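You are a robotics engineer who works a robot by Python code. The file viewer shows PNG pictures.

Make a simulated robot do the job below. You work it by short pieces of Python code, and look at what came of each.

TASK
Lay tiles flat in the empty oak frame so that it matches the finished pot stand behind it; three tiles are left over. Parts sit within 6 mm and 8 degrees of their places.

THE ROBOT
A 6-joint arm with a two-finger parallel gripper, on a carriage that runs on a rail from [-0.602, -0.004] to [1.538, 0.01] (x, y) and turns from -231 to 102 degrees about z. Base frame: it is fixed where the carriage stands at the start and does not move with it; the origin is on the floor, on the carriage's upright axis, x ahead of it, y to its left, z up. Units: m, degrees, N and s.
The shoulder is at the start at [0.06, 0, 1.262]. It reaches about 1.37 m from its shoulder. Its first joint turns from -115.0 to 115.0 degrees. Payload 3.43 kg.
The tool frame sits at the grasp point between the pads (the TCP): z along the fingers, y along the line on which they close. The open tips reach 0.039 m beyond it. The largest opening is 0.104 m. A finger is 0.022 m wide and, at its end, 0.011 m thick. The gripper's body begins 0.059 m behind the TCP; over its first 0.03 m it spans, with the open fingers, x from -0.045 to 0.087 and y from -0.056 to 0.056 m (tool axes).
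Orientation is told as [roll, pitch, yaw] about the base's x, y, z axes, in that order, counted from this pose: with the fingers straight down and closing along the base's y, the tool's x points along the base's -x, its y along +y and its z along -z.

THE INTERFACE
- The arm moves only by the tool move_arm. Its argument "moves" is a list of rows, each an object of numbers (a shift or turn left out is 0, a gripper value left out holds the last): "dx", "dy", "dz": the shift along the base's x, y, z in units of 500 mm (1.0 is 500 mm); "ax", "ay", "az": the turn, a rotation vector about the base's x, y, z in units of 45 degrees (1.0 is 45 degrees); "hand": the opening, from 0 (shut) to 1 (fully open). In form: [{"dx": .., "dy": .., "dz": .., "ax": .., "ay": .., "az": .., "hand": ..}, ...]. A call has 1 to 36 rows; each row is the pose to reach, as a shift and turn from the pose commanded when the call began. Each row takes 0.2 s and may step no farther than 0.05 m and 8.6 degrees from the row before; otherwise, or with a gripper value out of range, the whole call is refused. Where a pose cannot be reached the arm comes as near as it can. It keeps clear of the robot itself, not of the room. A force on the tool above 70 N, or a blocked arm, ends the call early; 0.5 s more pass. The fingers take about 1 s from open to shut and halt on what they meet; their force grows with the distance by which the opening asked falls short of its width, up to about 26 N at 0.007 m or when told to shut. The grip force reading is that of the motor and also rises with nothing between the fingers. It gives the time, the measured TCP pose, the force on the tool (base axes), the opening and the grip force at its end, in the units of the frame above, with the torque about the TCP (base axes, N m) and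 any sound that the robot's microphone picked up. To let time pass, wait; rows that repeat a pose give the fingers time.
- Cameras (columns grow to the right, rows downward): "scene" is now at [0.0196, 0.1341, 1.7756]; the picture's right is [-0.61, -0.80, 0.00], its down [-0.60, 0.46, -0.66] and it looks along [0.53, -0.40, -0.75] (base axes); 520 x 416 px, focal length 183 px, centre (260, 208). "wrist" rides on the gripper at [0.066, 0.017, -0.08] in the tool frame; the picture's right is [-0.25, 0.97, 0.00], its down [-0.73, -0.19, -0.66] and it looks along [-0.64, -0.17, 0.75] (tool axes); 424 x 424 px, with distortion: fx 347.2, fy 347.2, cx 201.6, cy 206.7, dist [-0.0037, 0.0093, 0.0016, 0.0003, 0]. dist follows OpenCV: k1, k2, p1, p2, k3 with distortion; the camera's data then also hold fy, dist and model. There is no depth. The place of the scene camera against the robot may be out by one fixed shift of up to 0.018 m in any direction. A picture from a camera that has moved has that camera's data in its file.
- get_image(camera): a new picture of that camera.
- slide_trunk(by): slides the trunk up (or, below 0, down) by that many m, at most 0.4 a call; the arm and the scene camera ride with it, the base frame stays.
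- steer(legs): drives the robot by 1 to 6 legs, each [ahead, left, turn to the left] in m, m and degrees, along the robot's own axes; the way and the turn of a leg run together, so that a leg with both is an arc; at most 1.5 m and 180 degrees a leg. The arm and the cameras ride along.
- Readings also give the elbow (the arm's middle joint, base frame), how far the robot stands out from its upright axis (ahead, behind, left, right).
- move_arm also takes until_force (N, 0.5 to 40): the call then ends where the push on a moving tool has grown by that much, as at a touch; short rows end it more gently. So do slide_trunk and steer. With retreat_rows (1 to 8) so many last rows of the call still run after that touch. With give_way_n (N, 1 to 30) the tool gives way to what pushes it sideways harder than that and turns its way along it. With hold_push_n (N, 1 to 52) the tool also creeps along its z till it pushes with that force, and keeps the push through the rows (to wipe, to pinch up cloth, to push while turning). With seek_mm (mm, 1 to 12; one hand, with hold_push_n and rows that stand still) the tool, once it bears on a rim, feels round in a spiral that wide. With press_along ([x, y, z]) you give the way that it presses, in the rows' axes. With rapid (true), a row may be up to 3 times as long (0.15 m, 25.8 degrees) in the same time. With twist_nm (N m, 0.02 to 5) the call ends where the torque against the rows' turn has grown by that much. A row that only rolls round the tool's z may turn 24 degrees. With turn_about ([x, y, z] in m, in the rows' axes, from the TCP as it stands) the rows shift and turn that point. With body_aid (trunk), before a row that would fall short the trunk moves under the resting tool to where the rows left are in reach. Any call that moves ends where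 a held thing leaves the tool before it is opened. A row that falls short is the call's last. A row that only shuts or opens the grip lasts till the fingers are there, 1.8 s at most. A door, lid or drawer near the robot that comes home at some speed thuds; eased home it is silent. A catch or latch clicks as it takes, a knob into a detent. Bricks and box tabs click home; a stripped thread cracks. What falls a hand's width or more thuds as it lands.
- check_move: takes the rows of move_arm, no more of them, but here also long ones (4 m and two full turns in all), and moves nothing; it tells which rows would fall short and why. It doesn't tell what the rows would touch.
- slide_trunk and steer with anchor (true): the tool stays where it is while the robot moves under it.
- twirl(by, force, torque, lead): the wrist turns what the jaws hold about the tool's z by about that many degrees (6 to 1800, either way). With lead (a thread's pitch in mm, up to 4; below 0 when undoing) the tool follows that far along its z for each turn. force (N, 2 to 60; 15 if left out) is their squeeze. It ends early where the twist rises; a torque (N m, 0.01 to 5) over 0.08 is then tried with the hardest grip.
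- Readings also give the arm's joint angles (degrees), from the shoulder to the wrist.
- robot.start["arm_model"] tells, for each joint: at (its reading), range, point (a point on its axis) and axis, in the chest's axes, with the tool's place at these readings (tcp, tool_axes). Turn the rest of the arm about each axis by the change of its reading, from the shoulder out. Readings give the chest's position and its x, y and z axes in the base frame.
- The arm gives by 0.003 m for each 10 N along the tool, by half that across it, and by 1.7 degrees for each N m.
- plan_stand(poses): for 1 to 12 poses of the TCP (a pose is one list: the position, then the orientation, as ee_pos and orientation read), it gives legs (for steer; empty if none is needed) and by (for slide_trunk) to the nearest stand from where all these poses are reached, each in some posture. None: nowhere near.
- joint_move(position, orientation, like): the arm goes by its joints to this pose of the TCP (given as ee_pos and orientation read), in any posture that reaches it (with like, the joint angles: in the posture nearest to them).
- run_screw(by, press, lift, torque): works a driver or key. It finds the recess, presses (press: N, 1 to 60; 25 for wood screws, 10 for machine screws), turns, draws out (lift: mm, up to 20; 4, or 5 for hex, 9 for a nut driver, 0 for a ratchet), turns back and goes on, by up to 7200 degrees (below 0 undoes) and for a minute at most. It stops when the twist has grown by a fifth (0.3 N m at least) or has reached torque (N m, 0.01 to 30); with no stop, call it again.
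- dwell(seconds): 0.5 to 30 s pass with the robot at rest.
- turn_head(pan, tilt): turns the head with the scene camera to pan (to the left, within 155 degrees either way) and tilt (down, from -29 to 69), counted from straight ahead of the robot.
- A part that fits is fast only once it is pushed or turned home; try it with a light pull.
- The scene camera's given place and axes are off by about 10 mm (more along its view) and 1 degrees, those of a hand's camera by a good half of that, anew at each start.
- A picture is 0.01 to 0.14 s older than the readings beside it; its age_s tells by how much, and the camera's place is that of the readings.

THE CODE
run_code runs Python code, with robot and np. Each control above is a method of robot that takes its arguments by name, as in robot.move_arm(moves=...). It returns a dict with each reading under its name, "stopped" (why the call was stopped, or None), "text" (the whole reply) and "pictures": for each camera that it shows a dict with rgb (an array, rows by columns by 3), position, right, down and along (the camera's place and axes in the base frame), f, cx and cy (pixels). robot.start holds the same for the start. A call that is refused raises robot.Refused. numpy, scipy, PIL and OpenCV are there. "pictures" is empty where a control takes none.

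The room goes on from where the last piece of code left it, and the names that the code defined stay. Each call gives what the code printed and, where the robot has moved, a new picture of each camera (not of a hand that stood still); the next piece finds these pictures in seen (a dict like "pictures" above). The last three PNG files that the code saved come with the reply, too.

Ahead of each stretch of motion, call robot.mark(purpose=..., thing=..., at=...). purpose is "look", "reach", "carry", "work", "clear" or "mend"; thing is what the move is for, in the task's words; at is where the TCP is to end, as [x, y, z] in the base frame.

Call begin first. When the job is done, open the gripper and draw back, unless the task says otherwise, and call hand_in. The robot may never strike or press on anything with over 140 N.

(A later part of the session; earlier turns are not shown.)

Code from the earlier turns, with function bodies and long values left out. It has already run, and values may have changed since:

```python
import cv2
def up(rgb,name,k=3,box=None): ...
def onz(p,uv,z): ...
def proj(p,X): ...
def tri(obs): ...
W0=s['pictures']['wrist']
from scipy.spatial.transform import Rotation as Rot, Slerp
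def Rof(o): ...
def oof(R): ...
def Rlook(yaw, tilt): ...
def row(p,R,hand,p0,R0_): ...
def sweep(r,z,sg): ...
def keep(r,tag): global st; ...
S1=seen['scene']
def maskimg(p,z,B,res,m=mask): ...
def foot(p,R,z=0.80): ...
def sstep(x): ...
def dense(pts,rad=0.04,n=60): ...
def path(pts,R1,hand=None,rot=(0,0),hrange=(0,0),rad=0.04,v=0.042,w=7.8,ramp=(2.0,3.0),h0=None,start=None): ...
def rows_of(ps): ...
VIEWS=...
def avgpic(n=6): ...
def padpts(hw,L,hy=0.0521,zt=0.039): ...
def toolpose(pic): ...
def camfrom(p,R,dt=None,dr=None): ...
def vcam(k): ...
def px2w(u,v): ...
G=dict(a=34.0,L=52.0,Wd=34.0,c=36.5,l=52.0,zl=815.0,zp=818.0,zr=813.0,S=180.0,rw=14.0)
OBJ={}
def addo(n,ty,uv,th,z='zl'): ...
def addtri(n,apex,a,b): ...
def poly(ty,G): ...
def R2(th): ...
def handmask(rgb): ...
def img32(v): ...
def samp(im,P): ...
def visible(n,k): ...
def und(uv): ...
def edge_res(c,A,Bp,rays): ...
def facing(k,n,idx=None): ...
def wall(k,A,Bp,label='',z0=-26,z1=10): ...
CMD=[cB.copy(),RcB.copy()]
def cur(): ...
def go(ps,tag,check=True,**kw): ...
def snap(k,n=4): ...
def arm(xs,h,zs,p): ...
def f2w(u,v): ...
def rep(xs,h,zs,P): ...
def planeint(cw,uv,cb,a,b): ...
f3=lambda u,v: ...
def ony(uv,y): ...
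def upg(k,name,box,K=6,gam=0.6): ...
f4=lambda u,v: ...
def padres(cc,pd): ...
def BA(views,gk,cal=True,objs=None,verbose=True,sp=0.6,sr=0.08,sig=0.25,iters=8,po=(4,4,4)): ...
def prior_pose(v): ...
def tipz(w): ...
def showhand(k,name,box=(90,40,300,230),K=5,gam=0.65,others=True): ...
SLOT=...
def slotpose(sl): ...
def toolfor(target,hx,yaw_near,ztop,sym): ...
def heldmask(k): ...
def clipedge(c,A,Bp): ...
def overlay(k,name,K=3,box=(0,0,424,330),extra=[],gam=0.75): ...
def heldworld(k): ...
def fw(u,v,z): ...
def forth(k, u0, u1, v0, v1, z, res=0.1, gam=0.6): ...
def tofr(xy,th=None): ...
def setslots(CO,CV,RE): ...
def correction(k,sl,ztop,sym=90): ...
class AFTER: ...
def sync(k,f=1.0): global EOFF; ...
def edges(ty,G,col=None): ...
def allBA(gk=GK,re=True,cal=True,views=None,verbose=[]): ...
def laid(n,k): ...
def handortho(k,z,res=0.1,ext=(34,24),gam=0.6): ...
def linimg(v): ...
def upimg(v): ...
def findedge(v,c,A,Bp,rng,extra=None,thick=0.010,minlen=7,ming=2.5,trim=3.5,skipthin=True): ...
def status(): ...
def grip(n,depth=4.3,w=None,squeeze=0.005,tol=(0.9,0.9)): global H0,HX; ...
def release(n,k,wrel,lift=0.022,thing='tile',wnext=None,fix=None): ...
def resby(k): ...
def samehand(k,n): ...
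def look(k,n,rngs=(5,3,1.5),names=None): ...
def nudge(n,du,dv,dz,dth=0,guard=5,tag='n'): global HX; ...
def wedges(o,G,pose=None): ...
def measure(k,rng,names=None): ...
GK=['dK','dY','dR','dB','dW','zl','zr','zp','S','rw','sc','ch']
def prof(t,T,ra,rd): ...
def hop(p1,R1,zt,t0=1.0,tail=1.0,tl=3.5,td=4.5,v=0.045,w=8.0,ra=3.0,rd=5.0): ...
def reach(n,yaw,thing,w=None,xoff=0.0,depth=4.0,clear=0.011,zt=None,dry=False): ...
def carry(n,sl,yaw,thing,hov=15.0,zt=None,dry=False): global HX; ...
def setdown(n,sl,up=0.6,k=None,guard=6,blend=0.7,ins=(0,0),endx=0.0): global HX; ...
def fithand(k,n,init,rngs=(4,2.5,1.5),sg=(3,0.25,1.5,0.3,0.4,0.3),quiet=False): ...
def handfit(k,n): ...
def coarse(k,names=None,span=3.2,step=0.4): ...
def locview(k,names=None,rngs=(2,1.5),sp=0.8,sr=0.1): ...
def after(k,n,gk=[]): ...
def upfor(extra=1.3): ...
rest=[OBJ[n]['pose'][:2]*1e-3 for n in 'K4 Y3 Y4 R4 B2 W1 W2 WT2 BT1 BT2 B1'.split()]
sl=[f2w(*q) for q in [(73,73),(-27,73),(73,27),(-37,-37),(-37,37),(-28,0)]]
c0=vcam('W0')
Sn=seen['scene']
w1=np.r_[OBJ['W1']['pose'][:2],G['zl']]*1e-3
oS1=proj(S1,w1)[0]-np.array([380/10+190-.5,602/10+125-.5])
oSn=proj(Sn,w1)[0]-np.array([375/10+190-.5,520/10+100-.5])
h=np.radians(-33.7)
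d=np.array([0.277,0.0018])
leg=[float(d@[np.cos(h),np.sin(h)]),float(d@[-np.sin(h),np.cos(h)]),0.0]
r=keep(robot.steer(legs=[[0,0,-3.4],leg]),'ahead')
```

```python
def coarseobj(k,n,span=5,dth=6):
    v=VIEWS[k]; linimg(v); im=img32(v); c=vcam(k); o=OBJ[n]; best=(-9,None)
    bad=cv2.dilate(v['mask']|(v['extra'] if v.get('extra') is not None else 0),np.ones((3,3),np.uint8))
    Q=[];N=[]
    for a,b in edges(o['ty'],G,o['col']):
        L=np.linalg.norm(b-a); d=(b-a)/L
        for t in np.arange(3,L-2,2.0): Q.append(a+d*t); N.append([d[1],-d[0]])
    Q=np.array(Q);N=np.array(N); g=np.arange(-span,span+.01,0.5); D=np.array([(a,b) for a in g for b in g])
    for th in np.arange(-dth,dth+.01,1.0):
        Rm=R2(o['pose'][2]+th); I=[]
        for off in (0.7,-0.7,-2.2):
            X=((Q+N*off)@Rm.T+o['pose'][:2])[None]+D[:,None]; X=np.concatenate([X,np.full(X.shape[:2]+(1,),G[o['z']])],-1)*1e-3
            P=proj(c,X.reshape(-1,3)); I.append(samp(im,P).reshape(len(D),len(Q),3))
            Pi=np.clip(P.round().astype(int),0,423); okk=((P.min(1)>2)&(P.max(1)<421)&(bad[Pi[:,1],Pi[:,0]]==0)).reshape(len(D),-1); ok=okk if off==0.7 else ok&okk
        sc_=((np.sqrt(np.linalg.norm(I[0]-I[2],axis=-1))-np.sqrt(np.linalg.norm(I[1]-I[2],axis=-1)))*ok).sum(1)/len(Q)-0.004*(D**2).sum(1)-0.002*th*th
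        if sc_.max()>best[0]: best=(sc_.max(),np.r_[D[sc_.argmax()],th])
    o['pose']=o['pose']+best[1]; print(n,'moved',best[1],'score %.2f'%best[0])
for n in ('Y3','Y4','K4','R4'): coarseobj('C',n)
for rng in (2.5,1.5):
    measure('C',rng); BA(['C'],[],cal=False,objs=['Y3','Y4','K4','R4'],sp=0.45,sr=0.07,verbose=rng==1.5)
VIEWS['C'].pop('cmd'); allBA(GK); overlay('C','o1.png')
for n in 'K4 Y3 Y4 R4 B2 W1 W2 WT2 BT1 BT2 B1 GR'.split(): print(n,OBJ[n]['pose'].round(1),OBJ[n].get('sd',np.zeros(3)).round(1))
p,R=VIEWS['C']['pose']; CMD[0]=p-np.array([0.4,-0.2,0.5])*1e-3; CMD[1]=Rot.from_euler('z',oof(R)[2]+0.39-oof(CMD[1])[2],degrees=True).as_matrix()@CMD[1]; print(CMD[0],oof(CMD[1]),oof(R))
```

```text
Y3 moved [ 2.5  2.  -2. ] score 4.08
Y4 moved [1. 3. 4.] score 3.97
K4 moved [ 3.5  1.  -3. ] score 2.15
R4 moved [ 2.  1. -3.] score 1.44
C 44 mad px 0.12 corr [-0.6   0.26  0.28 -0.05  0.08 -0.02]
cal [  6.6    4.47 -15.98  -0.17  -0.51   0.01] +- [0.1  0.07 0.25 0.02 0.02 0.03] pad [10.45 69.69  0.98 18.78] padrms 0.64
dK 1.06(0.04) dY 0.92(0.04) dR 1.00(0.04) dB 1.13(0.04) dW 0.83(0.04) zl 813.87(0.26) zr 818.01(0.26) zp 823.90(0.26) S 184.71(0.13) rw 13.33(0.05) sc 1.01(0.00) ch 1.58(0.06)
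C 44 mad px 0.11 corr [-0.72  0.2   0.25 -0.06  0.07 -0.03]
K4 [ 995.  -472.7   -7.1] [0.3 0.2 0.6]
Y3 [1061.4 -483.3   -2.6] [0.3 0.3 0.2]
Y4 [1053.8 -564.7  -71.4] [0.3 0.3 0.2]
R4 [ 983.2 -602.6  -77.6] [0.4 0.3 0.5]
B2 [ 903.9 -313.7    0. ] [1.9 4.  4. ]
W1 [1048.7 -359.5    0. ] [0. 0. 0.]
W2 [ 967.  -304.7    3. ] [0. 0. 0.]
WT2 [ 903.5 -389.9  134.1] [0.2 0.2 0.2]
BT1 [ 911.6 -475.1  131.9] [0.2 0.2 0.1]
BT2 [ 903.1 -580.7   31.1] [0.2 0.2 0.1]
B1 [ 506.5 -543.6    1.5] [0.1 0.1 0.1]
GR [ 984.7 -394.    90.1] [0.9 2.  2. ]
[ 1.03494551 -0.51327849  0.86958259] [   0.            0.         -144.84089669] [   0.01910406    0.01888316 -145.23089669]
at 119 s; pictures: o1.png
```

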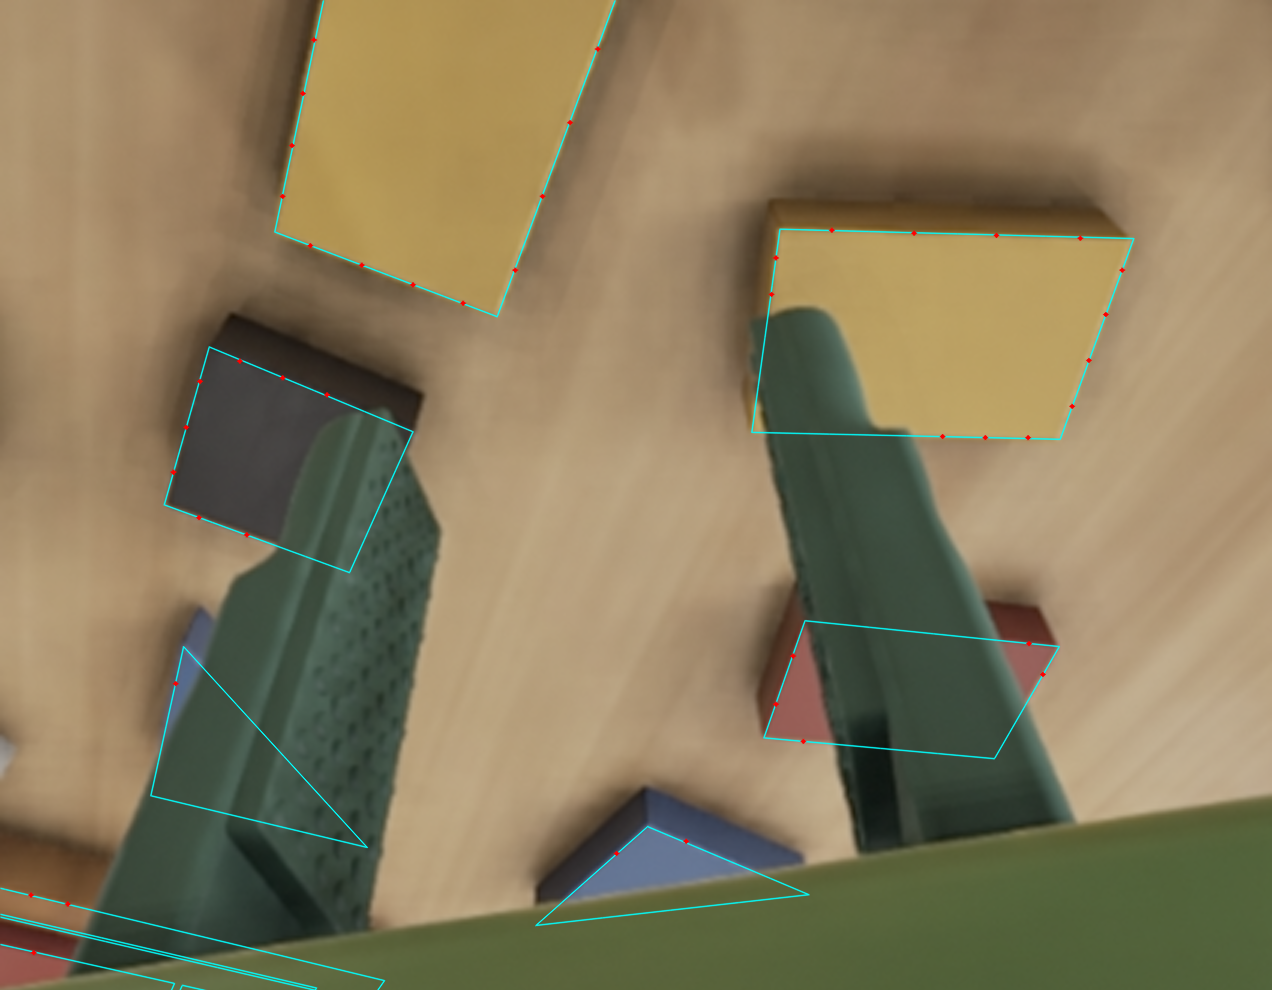

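```python
EOFF=np.array([0.2,-0.3,-0.2])*1e-3
reach('K4',OBJ['K4']['pose'][2]-90,'black square tile',depth=4.0,clear=0.0095)
```

```text
K4 reach rows 12 t 121.5 p [0.9952, -0.4715, 0.8372] o [0.1, 0.1, -97.3] err mm [0.2 1.2 1.4] [ 0.1 -0.1 -0.2] F [-0.2, 0.0, -0.6] T [0.0, 0.0, 0.0] w 0.0442 g 0.0 J [-7.6, 67.1, 0.0, 70.2, 0.2, 42.7, 71.1] stop None
    ["joints allow a turn about the tool's z of: [100.0, -240.0]"]
view rK4 cam tool [ 0.9944 -0.4733  0.8383] [  0.05   0.08 -97.42] cam-cmd [-0.4 -0.9  2.3] ee-cmd [0.4 0.9 1.2]
rK4 46 mad px 0.10 corr [ 0.4  -0.56 -0.46 -0.05 -0.12  0.01]
tile in tool [-0.14 -0.32 23.41] angle -0.5 depth at contact 2.56 true-cmd [ 0.38 -0.58  1.24] [ 0.04 -0.19 -0.31]
at 121 s; pictures: scene, wrist, o2.png
```

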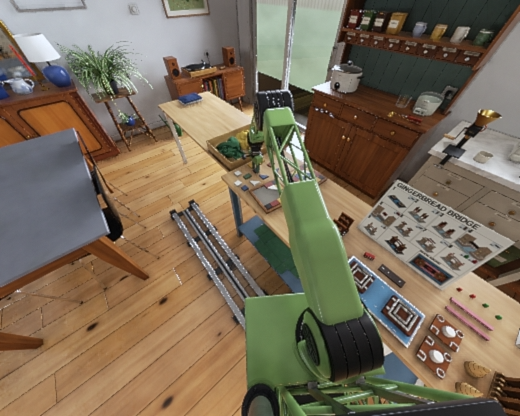

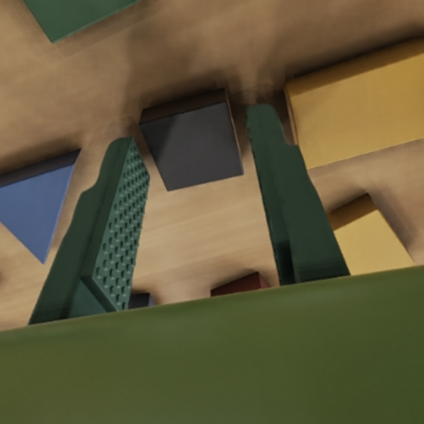

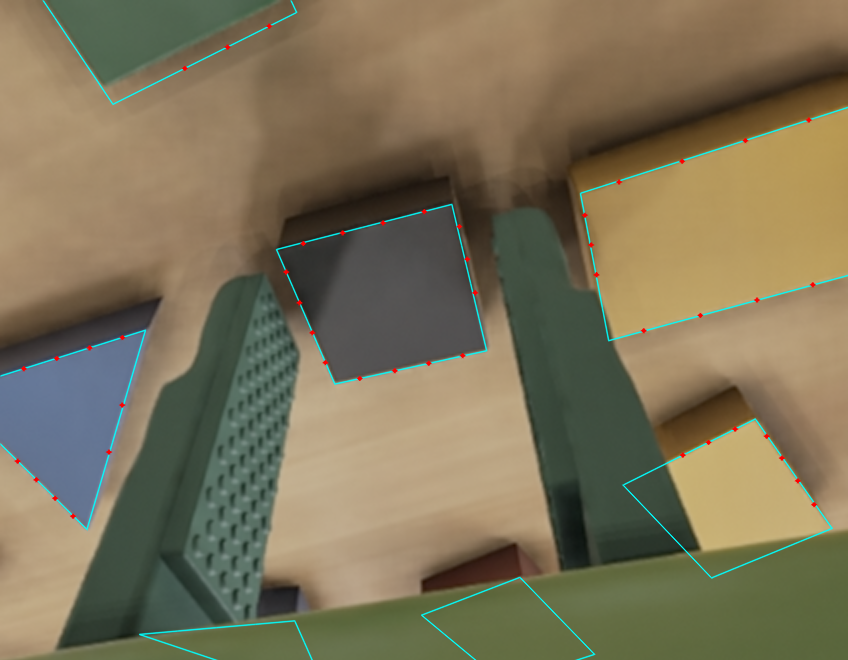

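```python
OBJ['GR']['views']=set()
for v in VIEWS.values():
    if 'obs' in v: v['obs']=[o for o in v['obs'] if o[0]!='GR']
grip('K4',depth=4.0,tol=(0.9,0.8))
EOFF=np.array([0.0,-0.3,0.3])*1e-3
SLOT['K++']=(73.0,73.0,0)
carry('K4','K++',-97,'black square tile to the near left corner of the frame',hov=11)
```

```text
K4 grip rows 3 t 122.5 p [0.9951, -0.4728, 0.8351] o [0.1, 0.1, -97.3] err mm [ 0.4 -0.1  0.7] [ 0.1 -0.1 -0.2] F [0.1, -0.1, 0.5] T [0.01, 0.01, 0.01] w 0.0348 g 14.9 J [-7.7, 67.2, 0.0, 70.2, 0.2, 42.6, 71.1] stop None
    ['mean force: [-0.24, -0.25, 0.25]', "joints allow a turn about the tool's z of: [100.0, -240.0]"]
view gK4 cam tool [ 0.9951 -0.4734  0.8355] [  0.03   0.07 -97.4 ] cam-cmd [ 0.6 -1.   0.9] ee-cmd [ 0.6 -0.4  0.5]
expected [ -0.14   0.15 -90.    21.76   0.     0.  ]
in hand [ -0.63  -0.02 -90.    21.43  -0.05   0.08] +- [0.22 0.13 0.26 0.3  0.23 0.19] res by edge {0: 0.03, 1: 0.53, 2: 0.01}
depth 4.53
K4 carry rows 11 t 125.1 p [0.8301, -0.3428, 0.8566] o [0.1, 0.1, -97.3] err mm [ 0.5 -0.9  0.3] [ 0.1 -0.1 -0.6] F [-0.6, 0.4, -0.2] T [0.02, -0.01, 0.01] w 0.0348 g 14.7 J [-10.8, 55.3, 0.0, 104.5, 0.3, 20.1, 74.1] stop None
    ["joints allow a turn about the tool's z of: [100.0, -240.0]"]
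view hK4 cam tool [ 0.8319 -0.3433  0.8577] [  0.01   0.11 -97.42] cam-cmd [ 2.2 -1.7  1.6] ee-cmd [ 0.5 -1.2  0.6]
   slip? [ 0.08 -0.14  0.13 -0.06  0.    0.06] 9
hK4 46 mad px 0.20 corr [-0.65  0.07 -0.78 -0.01 -0.09  0.15]
true-cmd [ 0.71 -1.34  0.32] [ 0.09 -0.14 -0.52] | held in frame [73.87 72.1  -0.52] top 834.92 tilt [-0.1 -0.1] sd [0.06 0.07 0.13 0.06 0.04 0.04]
held in frame [73.87 72.1  -0.52] top 834.92 slot (73.0, 73.0, 0) -> shift [ -0.76   1.   -11.02] turn 0.52
at 125 s; pictures: scene, wrist, o3.png, o1.png
```

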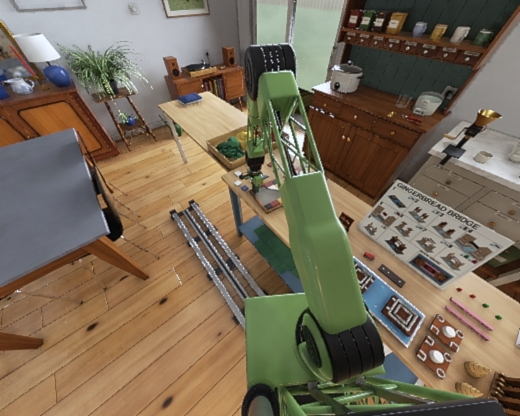

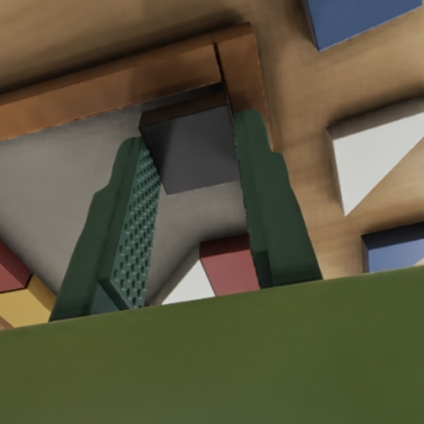

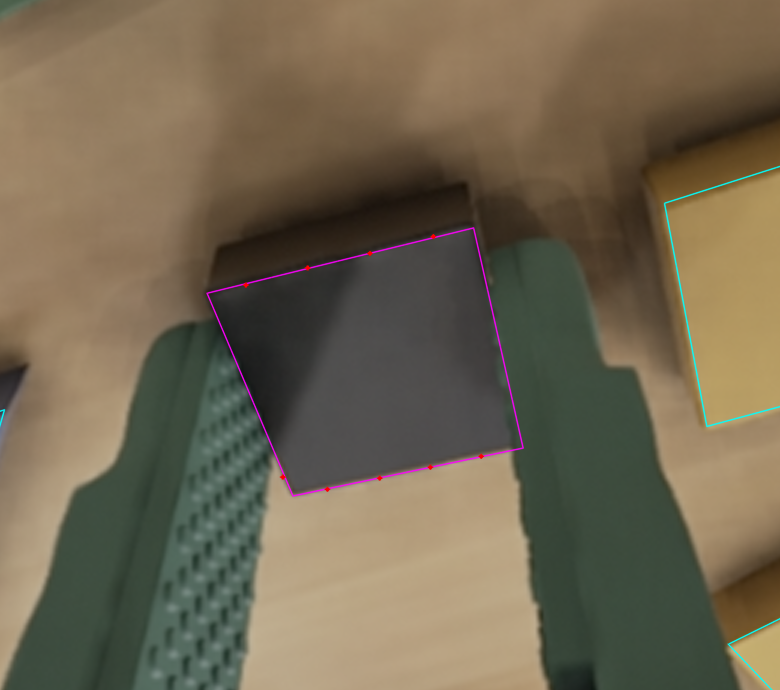

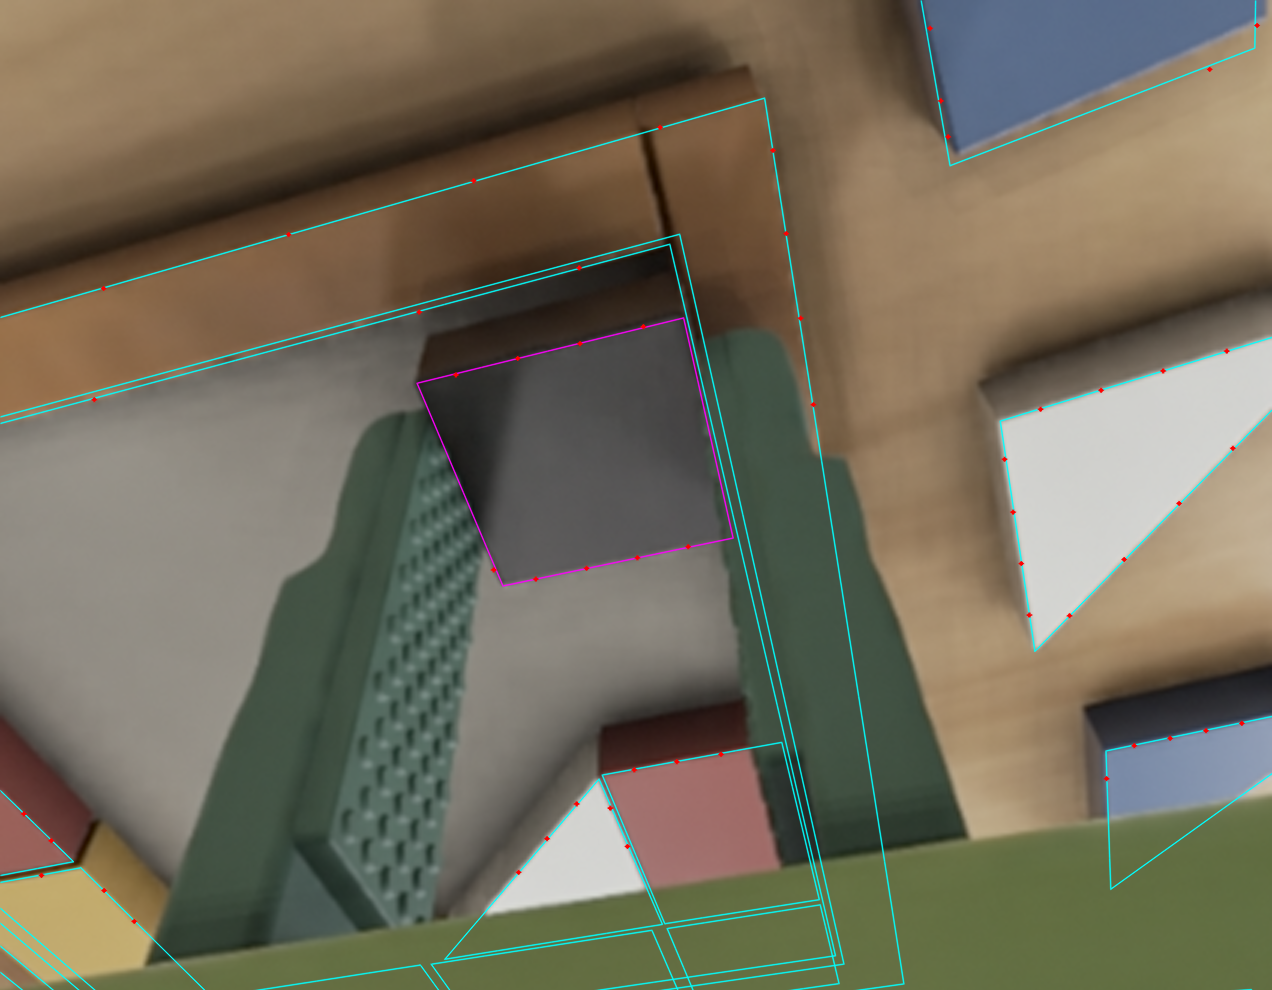

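```python
EBAR=np.array([0.1,-0.4,0.3])*1e-3
r=setdown('K4','K++',ins=(-0.9,-0.9),up=0.6,blend=0.6)
```

```text
held in frame [73.87 72.1  -0.52] top 834.92 slot (73.0, 73.0, 0) -> shift [ -0.76   1.   -10.42] turn 0.52
K4 set rows 8 t 126.9 p [0.8301, -0.3408, 0.8454] o [0.0, 0.0, -96.6] err mm [ 0.9  0.7 -0.5] [ 0.  -0.  -0.4] F [-1.8, -1.2, 0.6] T [-0.08, 0.01, -0.05] w 0.0348 g 15.6 J [-10.9, 56.0, 0.0, 104.6, -0.1, 19.4, 73.8] stop None
    ["joints allow a turn about the tool's z of: [100.0, -240.0]"]
view sK4 cam tool [ 0.8289 -0.3423  0.8469] [ -0.02   0.02 -96.79] cam-cmd [-0.3 -1.1  1.3] ee-cmd [ 0.9  0.4 -0.2]
   slip? [ 0.1  -0.14  0.14 -0.07 -0.    0.06] 9
sK4 33 mad px 0.22 corr [-0.15 -0.6  -0.19 -0.04 -0.07  0.15]
true-cmd [ 0.13 -0.95  0.33] [-0.03 -0.06 -0.39] | held in frame [72.79 72.76  0.13] top 824.52 tilt [0.  0.1] sd [0.06 0.09 0.14 0.07 0.04 0.04]
at 127 s; pictures: scene, wrist, o2.png
```

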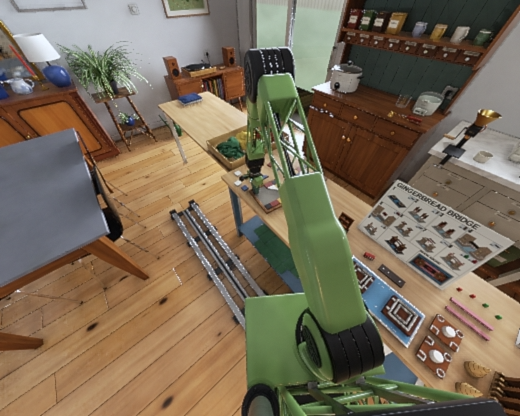

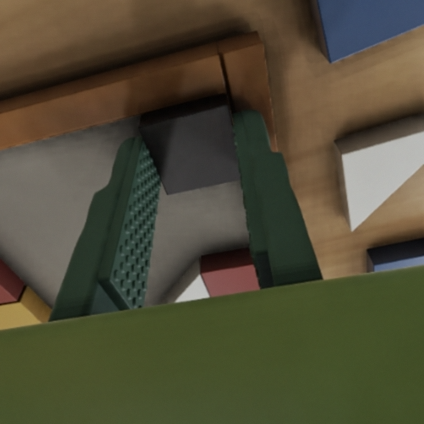

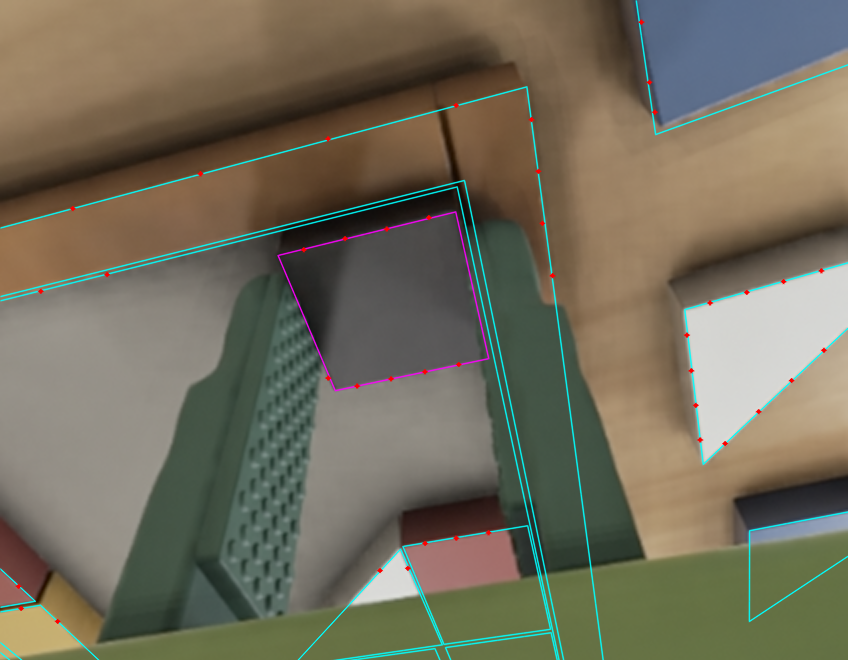

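```python
release('K4','sK4',0.040,thing='black square tile',wnext=0.046)
coarseobj('aK4','B2'); allBA(GK); status()
```

```text
K4 release rows 5 t 128.6 p [0.8286, -0.3422, 0.8668] o [0.0, 0.0, -96.6] err mm [-0.6 -0.7 -1.1] [ 0.  -0.  -0.4] F [-0.6, 0.1, -0.5] T [0.01, 0.03, -0.01] w 0.0461 g 0.1 J [-10.9, 54.4, 0.0, 104.9, -0.1, 20.6, 73.9] stop None
    ["joints allow a turn about the tool's z of: [100.0, -240.0]"]
view aK4 cam tool [ 0.8303 -0.3422  0.8677] [  0.1    0.05 -96.58] cam-cmd [ 1.1 -1.   0.1] ee-cmd [-0.6 -1.  -0.8]
aK4 66 mad px 0.14 corr [-0.53  1.06  0.13 -0.03 -0.03  0.06]
laid K4 [72.64 73.18 -0.03] +- [0.09 0.08 0.28] true-cmd [-0.29  0.07 -0.23]
LK3 [-73.36 -72.91   0.01] | LR2 [-28.33 -72.76  -0.09] | LR1 [-72.85  27.02   0.24] | LK1 [ 73.32 -73.39   0.07] | LK2 [-73.63  73.14   0.19] | LR3 [ 73.26 -28.18   0.07] | LY2 [ 26.59 -73.26  -0.09] | LY1 [-72.7  -27.47  -0.23] | LWT1 [ 38.35 -37.46 -44.55] | LK4 [72.64 73.18 -0.03] | 
B2 moved [0.5 2.5 2. ] score 2.26
cal [  6.6    4.44 -15.98  -0.18  -0.51   0.  ] +- [0.1  0.07 0.25 0.02 0.02 0.02] pad [10.45 69.7   0.97 18.79] padrms 0.64
dK 1.07(0.04) dY 0.93(0.04) dR 1.01(0.04) dB 1.14(0.04) dW 0.85(0.03) zl 813.90(0.25) zr 818.03(0.25) zp 823.94(0.25) S 184.74(0.13) rw 13.33(0.05) sc 1.01(0.00) ch 1.63(0.06)
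aK4 72 mad px 0.09 corr [-0.5   1.    0.09 -0.04  0.    0.01]
LK3 [-73.36 -72.91   0.02] | LR2 [-28.34 -72.76  -0.09] | LR1 [-72.87  27.01   0.23] | LK1 [ 73.29 -73.39   0.06] | LK2 [-73.65  73.13   0.19] | LR3 [ 73.22 -28.19   0.06] | LY2 [ 26.55 -73.26  -0.08] | LY1 [-72.73 -27.48  -0.25] | LWT1 [ 38.22 -37.45 -44.46] | LK4 [72.64 73.18 -0.05] |
at 129 s; pictures: scene, wrist, o1.png
```

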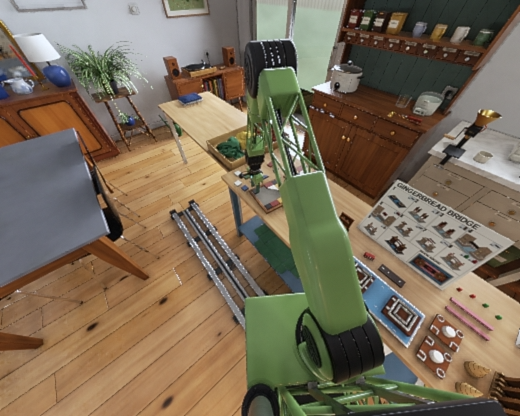

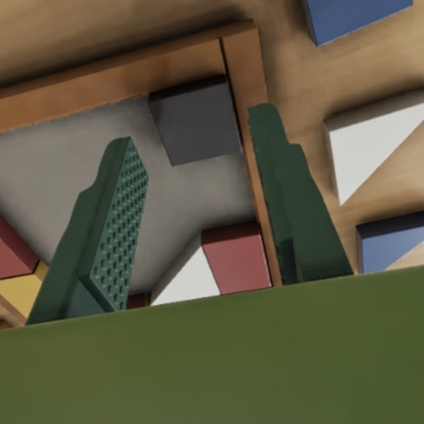

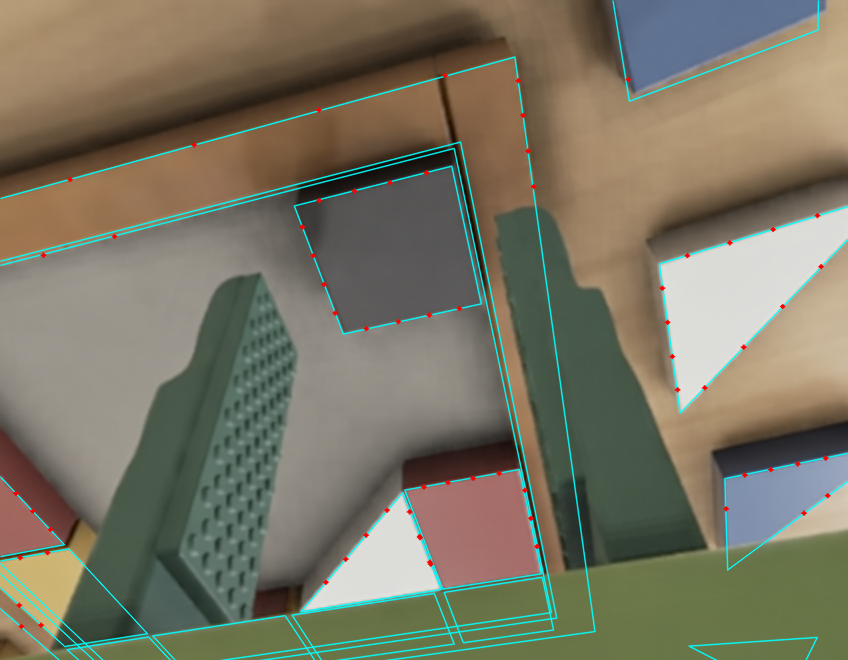

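```python
o=OBJ['LK4']; q=tofr(o['pose'],o['pose'][2]); assert abs(q[0]-73)<1.2 and abs(q[1]-73)<1.2 and abs(q[2])<2.5, q
EOFF=np.array([0.3,-0.4,0.4])*1e-3
reach('Y4',OBJ['Y4']['pose'][2],'yellow oblong tile',depth=4.0)
```

```text
Y4 reach rows 14 t 131.7 p [1.0545, -0.5656, 0.8358] o [0.0, 0.4, -71.6] err mm [ 0.7 -0.8 -0.1] [ 0.4  0.1 -0.3] F [0.4, -0.2, 0.5] T [-0.01, 0.02, 0.0] w 0.0461 g 0.0 J [-4.6, 76.0, 0.0, 45.9, 0.3, 58.3, 42.3] stop None
    ["joints allow a turn about the tool's z of: [130.0, -210.0]"]
view rY4 cam tool [ 1.054  -0.5656  0.8359] [ -0.     0.49 -71.67] cam-cmd [ 0.5 -1.3  0.5] ee-cmd [ 1.  -1.2  0.3]
rY4 27 mad px 0.19 corr [ 0.27  0.05 -0.15  0.01 -0.03  0.04]
tile in tool [ 0.84 -0.28 21.83] angle -0.4 depth at contact 4.13 true-cmd [ 1.02 -1.2   0.26] [ 0.44  0.12 -0.26]
at 132 s; pictures: scene, wrist, o2.png
```

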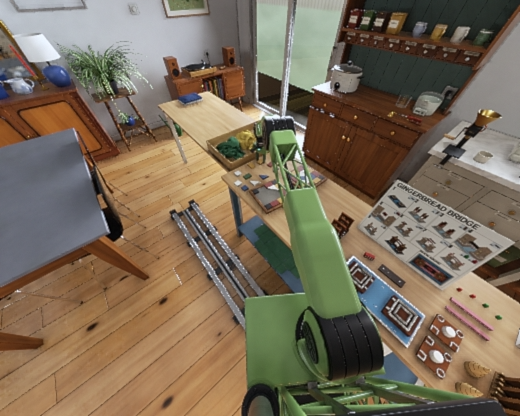

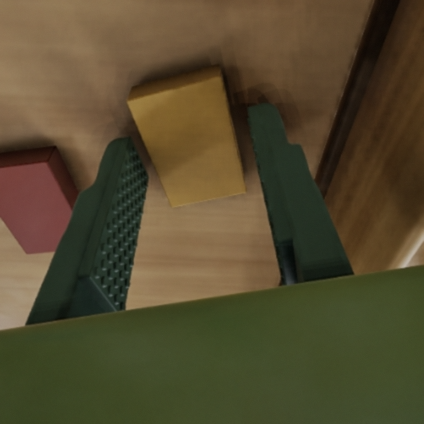

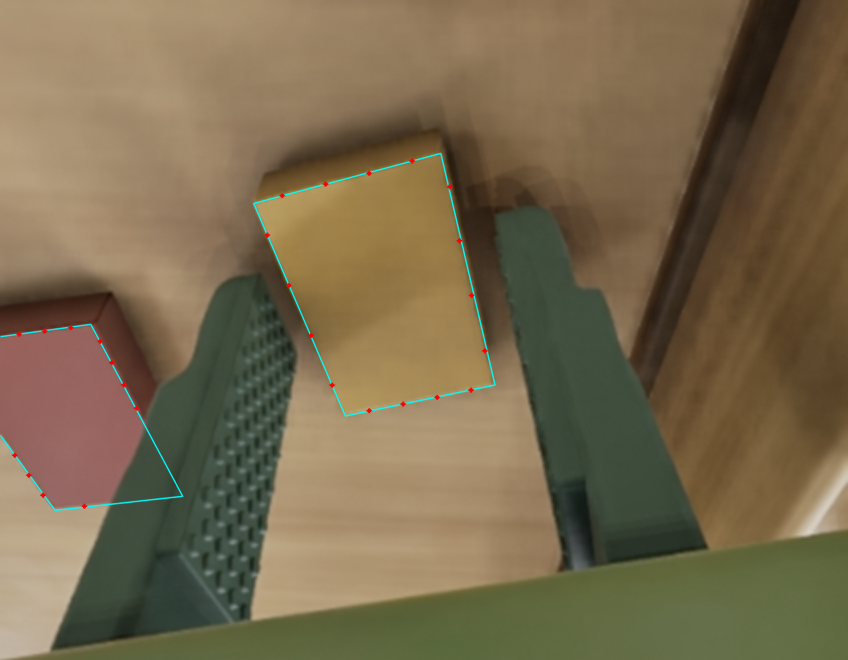

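```python
grip('Y4',depth=4.0)
EOFF=np.array([0.3,-0.5,0.2])*1e-3
SLOT['leftY']=(72.9,27.0,90)
carry('Y4','leftY',-97,'yellow oblong tile to the left column of the frame',hov=15)
```

```text
Y4 grip rows 2 t 132.4 p [1.0544, -0.5656, 0.8358] o [0.0, 0.4, -71.6] err mm [ 0.6 -0.8 -0.1] [ 0.4  0.1 -0.3] F [0.4, 0.0, 0.5] T [0.0, 0.01, 0.0] w 0.0348 g 15.4 J [-4.6, 76.0, 0.0, 46.0, 0.3, 58.3, 42.3] stop None
    ['mean force: [-0.23, 0.11, 0.1]', "joints allow a turn about the tool's z of: [130.0, -210.0]"]
view gY4 cam tool [ 1.0539 -0.5656  0.8359] [  0.01   0.49 -71.67] cam-cmd [ 0.4 -1.3  0.5] ee-cmd [ 0.9 -1.2  0.3]
expected [ 0.84  0.15 -0.   21.63  0.    0.  ]
in hand [ 0.9   0.21 -0.28 21.49 -0.1  -0.01] +- [0.19 0.09 0.16 0.25 0.21 0.19] res by edge {1: 0.36, 2: -0.03, 3: 0.1}
depth 4.47
Y4 carry rows 13 t 135.4 p [0.8241, -0.3882, 0.8609] o [0.0, 0.0, -97.1] err mm [0.3 0.9 0.5] [-0.   0.  -0.1] F [-0.2, 0.2, -0.6] T [0.01, 0.01, -0.02] w 0.0348 g 14.7 J [-7.7, 55.4, 0.0, 102.8, 0.0, 21.7, 71.0] stop None
    ["joints allow a turn about the tool's z of: [100.0, -240.0]"]
view hY4 cam tool [ 0.8235 -0.3882  0.8614] [  0.14   0.04 -97.18] cam-cmd [0.  0.4 1.2] ee-cmd [0.6 0.4 0.7]
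   slip? [ 0.11 -0.04  0.19  0.05  0.07  0.03] 11
hY4 62 mad px 0.14 corr [-0.29 -0.04 -0.42 -0.01 -0.01  0.14]
true-cmd [0.05 0.37 0.5 ] [ 0.   -0.1  -0.01] | held in frame [72.59 27.84 -0.01] top 839.24 tilt [-0.1  0.1] sd [0.04 0.06 0.08 0.04 0.03 0.02]
held in frame [72.59 27.84 -0.01] top 839.24 slot (72.9, 27.0, 90) -> shift [  0.21  -0.87 -15.31] turn 0.01
at 135 s; pictures: scene, wrist, o3.png, o1.png
```

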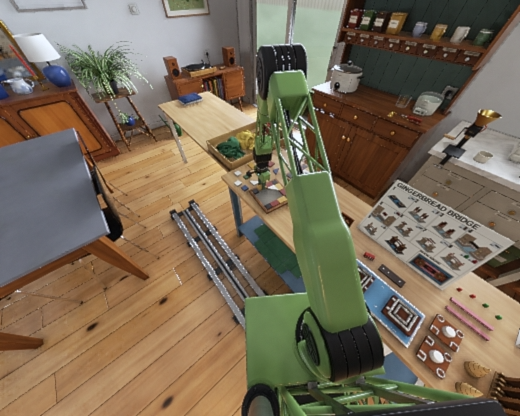

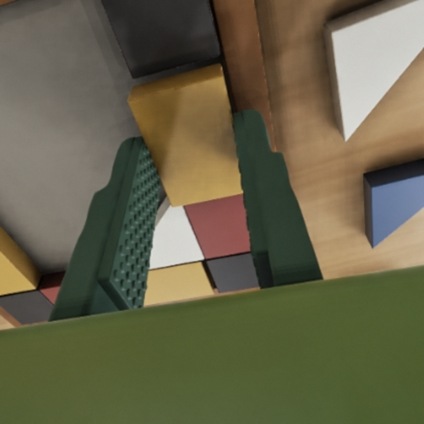

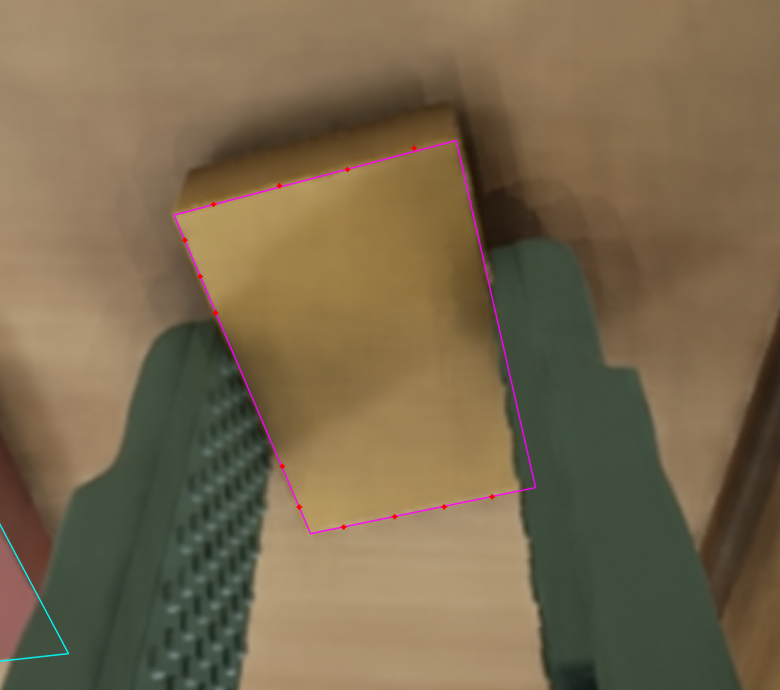

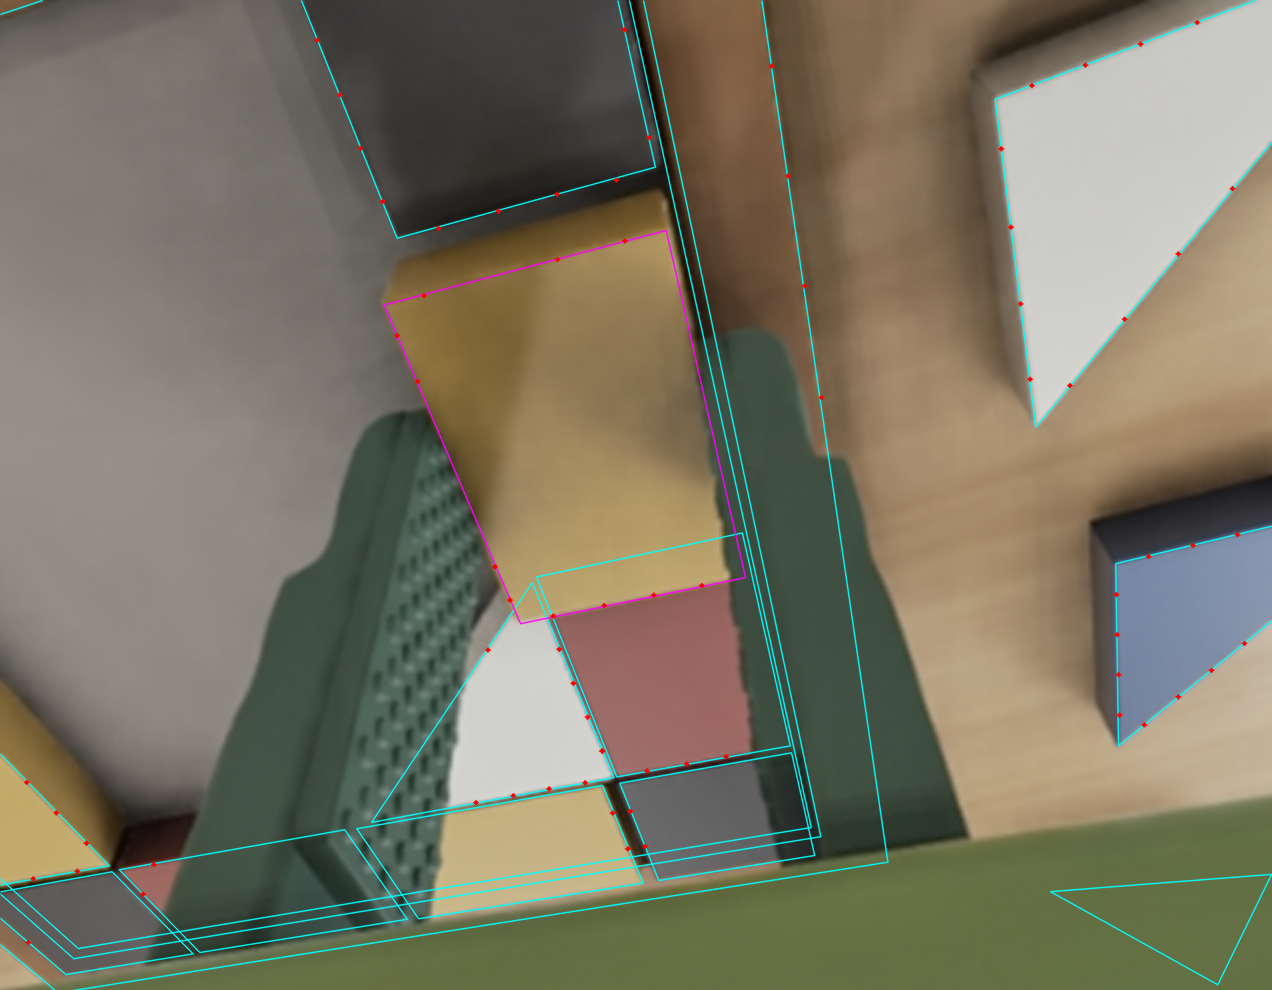

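```python
SLOT['leftY']=(73.1,27.0,90)
r=setdown('Y4','leftY',ins=(-1.0,0),up=0.6,blend=0.5)
```

```text
held in frame [72.59 27.84 -0.01] top 839.24 slot (73.1, 27.0, 90) -> shift [  0.41  -0.89 -14.71] turn 0.01
Y4 set rows 8 t 137.5 p [0.8242, -0.3889, 0.8452] o [-0.1, -0.1, -97.0] err mm [ 0.1  0.7 -0.6] [-0.1  0.1 -0. ] F [-3.6, -1.9, -0.6] T [-0.04, 0.06, 0.05] w 0.0348 g 14.8 J [-7.7, 56.6, 0.0, 102.5, -0.2, 21.0, 71.2] stop None
    ["joints allow a turn about the tool's z of: [100.0, -240.0]"]
view sY4 cam tool [ 0.825  -0.3893  0.8451] [ -0.06  -0.02 -97.03] cam-cmd [ 1.1 -0.2 -0.5] ee-cmd [ 0.4  0.2 -0.4]
   slip? [ 0.26 -0.11  0.26 -0.03  0.03  0.04] 12
sY4 49 mad px 0.13 corr [-0.61  0.4   1.04  0.   -0.06  0.1 ]
true-cmd [0.13 0.41 0.58] [-0.04  0.02  0.07] | held in frame [73.06 27.41  0.08] top 824.72 tilt [0.  0.1] sd [0.04 0.09 0.08 0.04 0.03 0.03]
at 138 s; pictures: scene, wrist, o2.png
```

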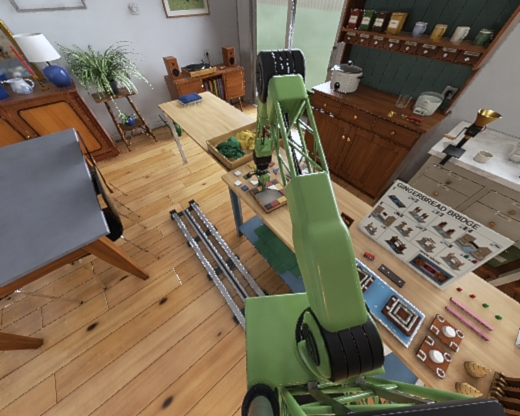

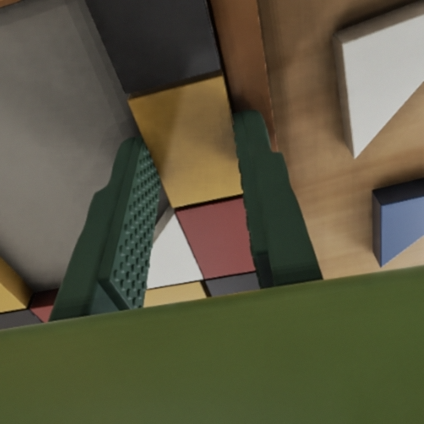

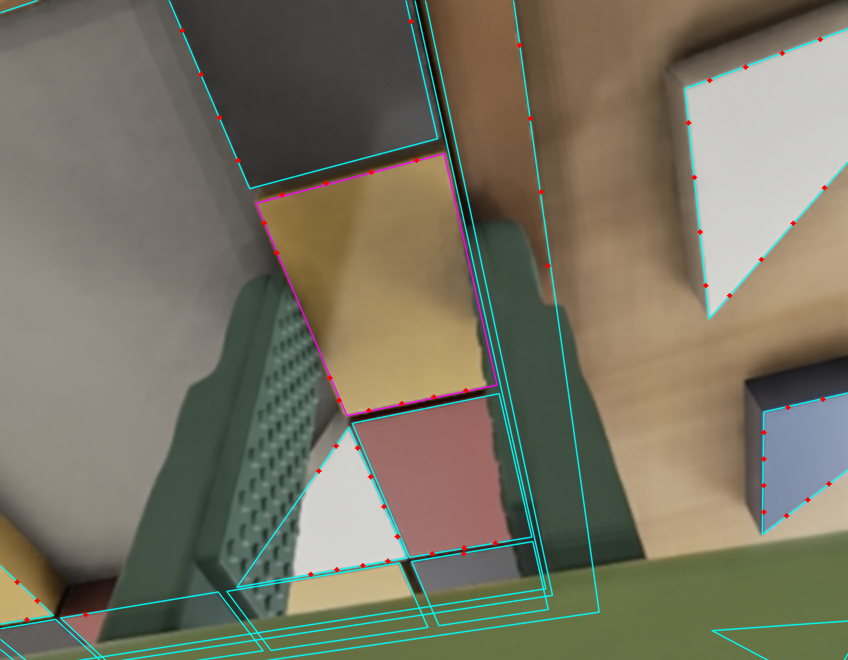

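```python
release('Y4','sY4',0.040,thing='yellow oblong tile',wnext=0.046)
allBA(GK); status(); print(OBJ['R4']['pose'],OBJ['FR']['pose'])
```

```text
Y4 release rows 5 t 139.4 p [0.8241, -0.3895, 0.8682] o [0.0, -0.1, -97.5] err mm [-0.   0.1  0.4] [-0.1  0.  -0.5] F [-0.3, -0.7, 0.3] T [-0.01, 0.0, 0.0] w 0.0457 g 0.1 J [-7.7, 55.0, 0.0, 102.6, -0.2, 22.5, 71.6] stop None
    ["joints allow a turn about the tool's z of: [100.0, -240.0]"]
view aY4 cam tool [ 0.8251 -0.3897  0.8684] [ -0.    -0.13 -97.5 ] cam-cmd [ 1.3 -0.6  0.7] ee-cmd [ 0.3 -0.4  0.6]
aY4 101 mad px 0.16 corr [-0.13  0.33 -0.01  0.02 -0.03  0.11]
laid Y4 [72.93 27.74 -0.01] +- [0.07 0.07 0.2 ] true-cmd [ 0.64 -0.14  0.64]
LK3 [-73.36 -72.91   0.02] | LR2 [-28.34 -72.76  -0.09] | LR1 [-72.87  27.01   0.23] | LK1 [ 73.29 -73.39   0.06] | LK2 [-73.65  73.13   0.19] | LR3 [ 73.22 -28.19   0.06] | LY2 [ 26.55 -73.26  -0.08] | LY1 [-72.73 -27.48  -0.25] | LWT1 [ 38.22 -37.45 -44.46] | LK4 [72.64 73.18 -0.05] | LY4 [72.93 27.74 -0.01] | 
cal [  6.6    4.42 -15.97  -0.19  -0.52   0.  ] +- [0.1  0.06 0.24 0.01 0.02 0.02] pad [10.45 69.69  0.97 18.79] padrms 0.63
dK 1.03(0.03) dY 0.91(0.04) dR 0.96(0.04) dB 1.12(0.03) dW 0.84(0.03) zl 813.90(0.25) zr 818.02(0.25) zp 823.93(0.25) S 184.76(0.12) rw 13.34(0.05) sc 1.00(0.00) ch 1.64(0.06)
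aY4 101 mad px 0.11 corr [-0.09  0.26 -0.09  0.01 -0.02  0.08]
LK3 [-73.37 -72.92   0.01] | LR2 [-28.38 -72.77  -0.08] | LR1 [-72.88  27.     0.22] | LK1 [ 73.26 -73.39   0.09] | LK2 [-73.67  73.12   0.2 ] | LR3 [ 73.16 -28.18   0.02] | LY2 [ 26.48 -73.26  -0.07] | LY1 [-72.79 -27.44  -0.3 ] | LWT1 [ 38.19 -37.43 -44.48] | LK4 [72.71 73.1   0.13] | LY4 [72.95 27.73 -0.03] | 
[ 983.14595591 -602.68856606  -78.14419897] [ 748.52961104 -406.56854661   -6.73302329]
at 139 s; pictures: scene, wrist, o1.png
```

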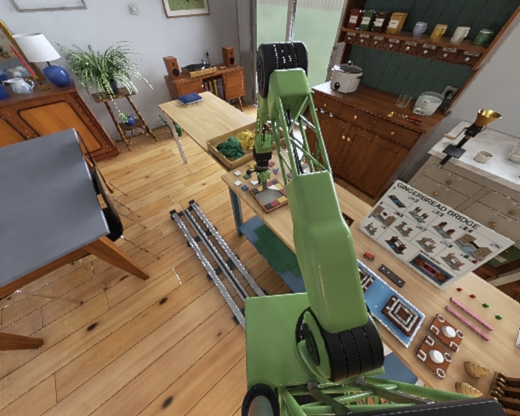

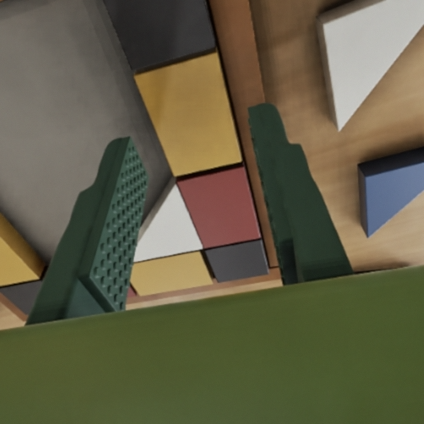

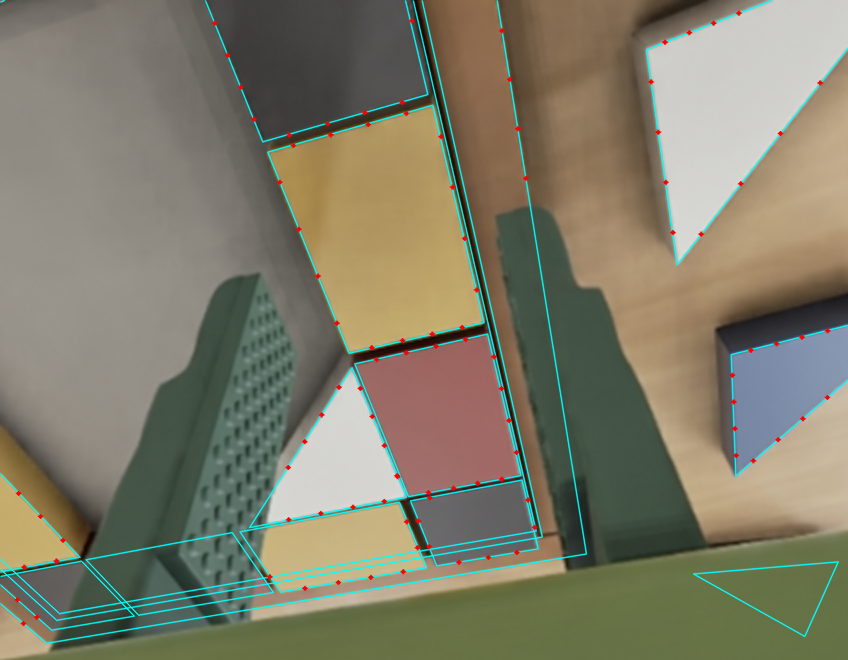

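```python
o=OBJ['LY4']; q=tofr(o['pose'],o['pose'][2]); assert abs(q[0]-73)<1.2 and abs(q[1]-27.2)<1.5 and abs(q[2])<2.5, q
EOFF=np.array([0.5,-0.6,0.4])*1e-3
reach('R4',OBJ['R4']['pose'][2],'red oblong tile',depth=4.0)
```

```text
R4 reach rows 12 t 142.0 p [0.9853, -0.6014, 0.8346] o [0.0, -0.2, -78.6] err mm [ 2.2  1.3 -1.3] [-0.2 -0.  -0.5] F [0.7, -0.5, 0.4] T [0.0, 0.0, 0.03] w 0.0457 g 0.1 J [-1.2, 71.6, 0.0, 58.0, -0.2, 50.4, 46.0] stop None
    ["joints allow a turn about the tool's z of: [120.0, -210.0]"]
view rR4 cam tool [ 0.9841 -0.6014  0.8345] [  0.01  -0.19 -78.58] cam-cmd [ 1.4  0.7 -1. ] ee-cmd [ 2.7  0.7 -0.9]
rR4 21 mad px 0.17 corr [-0.07  0.06  0.7  -0.03 -0.02 -0.01]
tile in tool [-0.2  -1.81 21.35] angle 0.2 depth at contact 4.61 true-cmd [ 1.97  0.74 -0.21] [-0.21 -0.06 -0.45]
at 142 s; pictures: scene, wrist, o2.png
```

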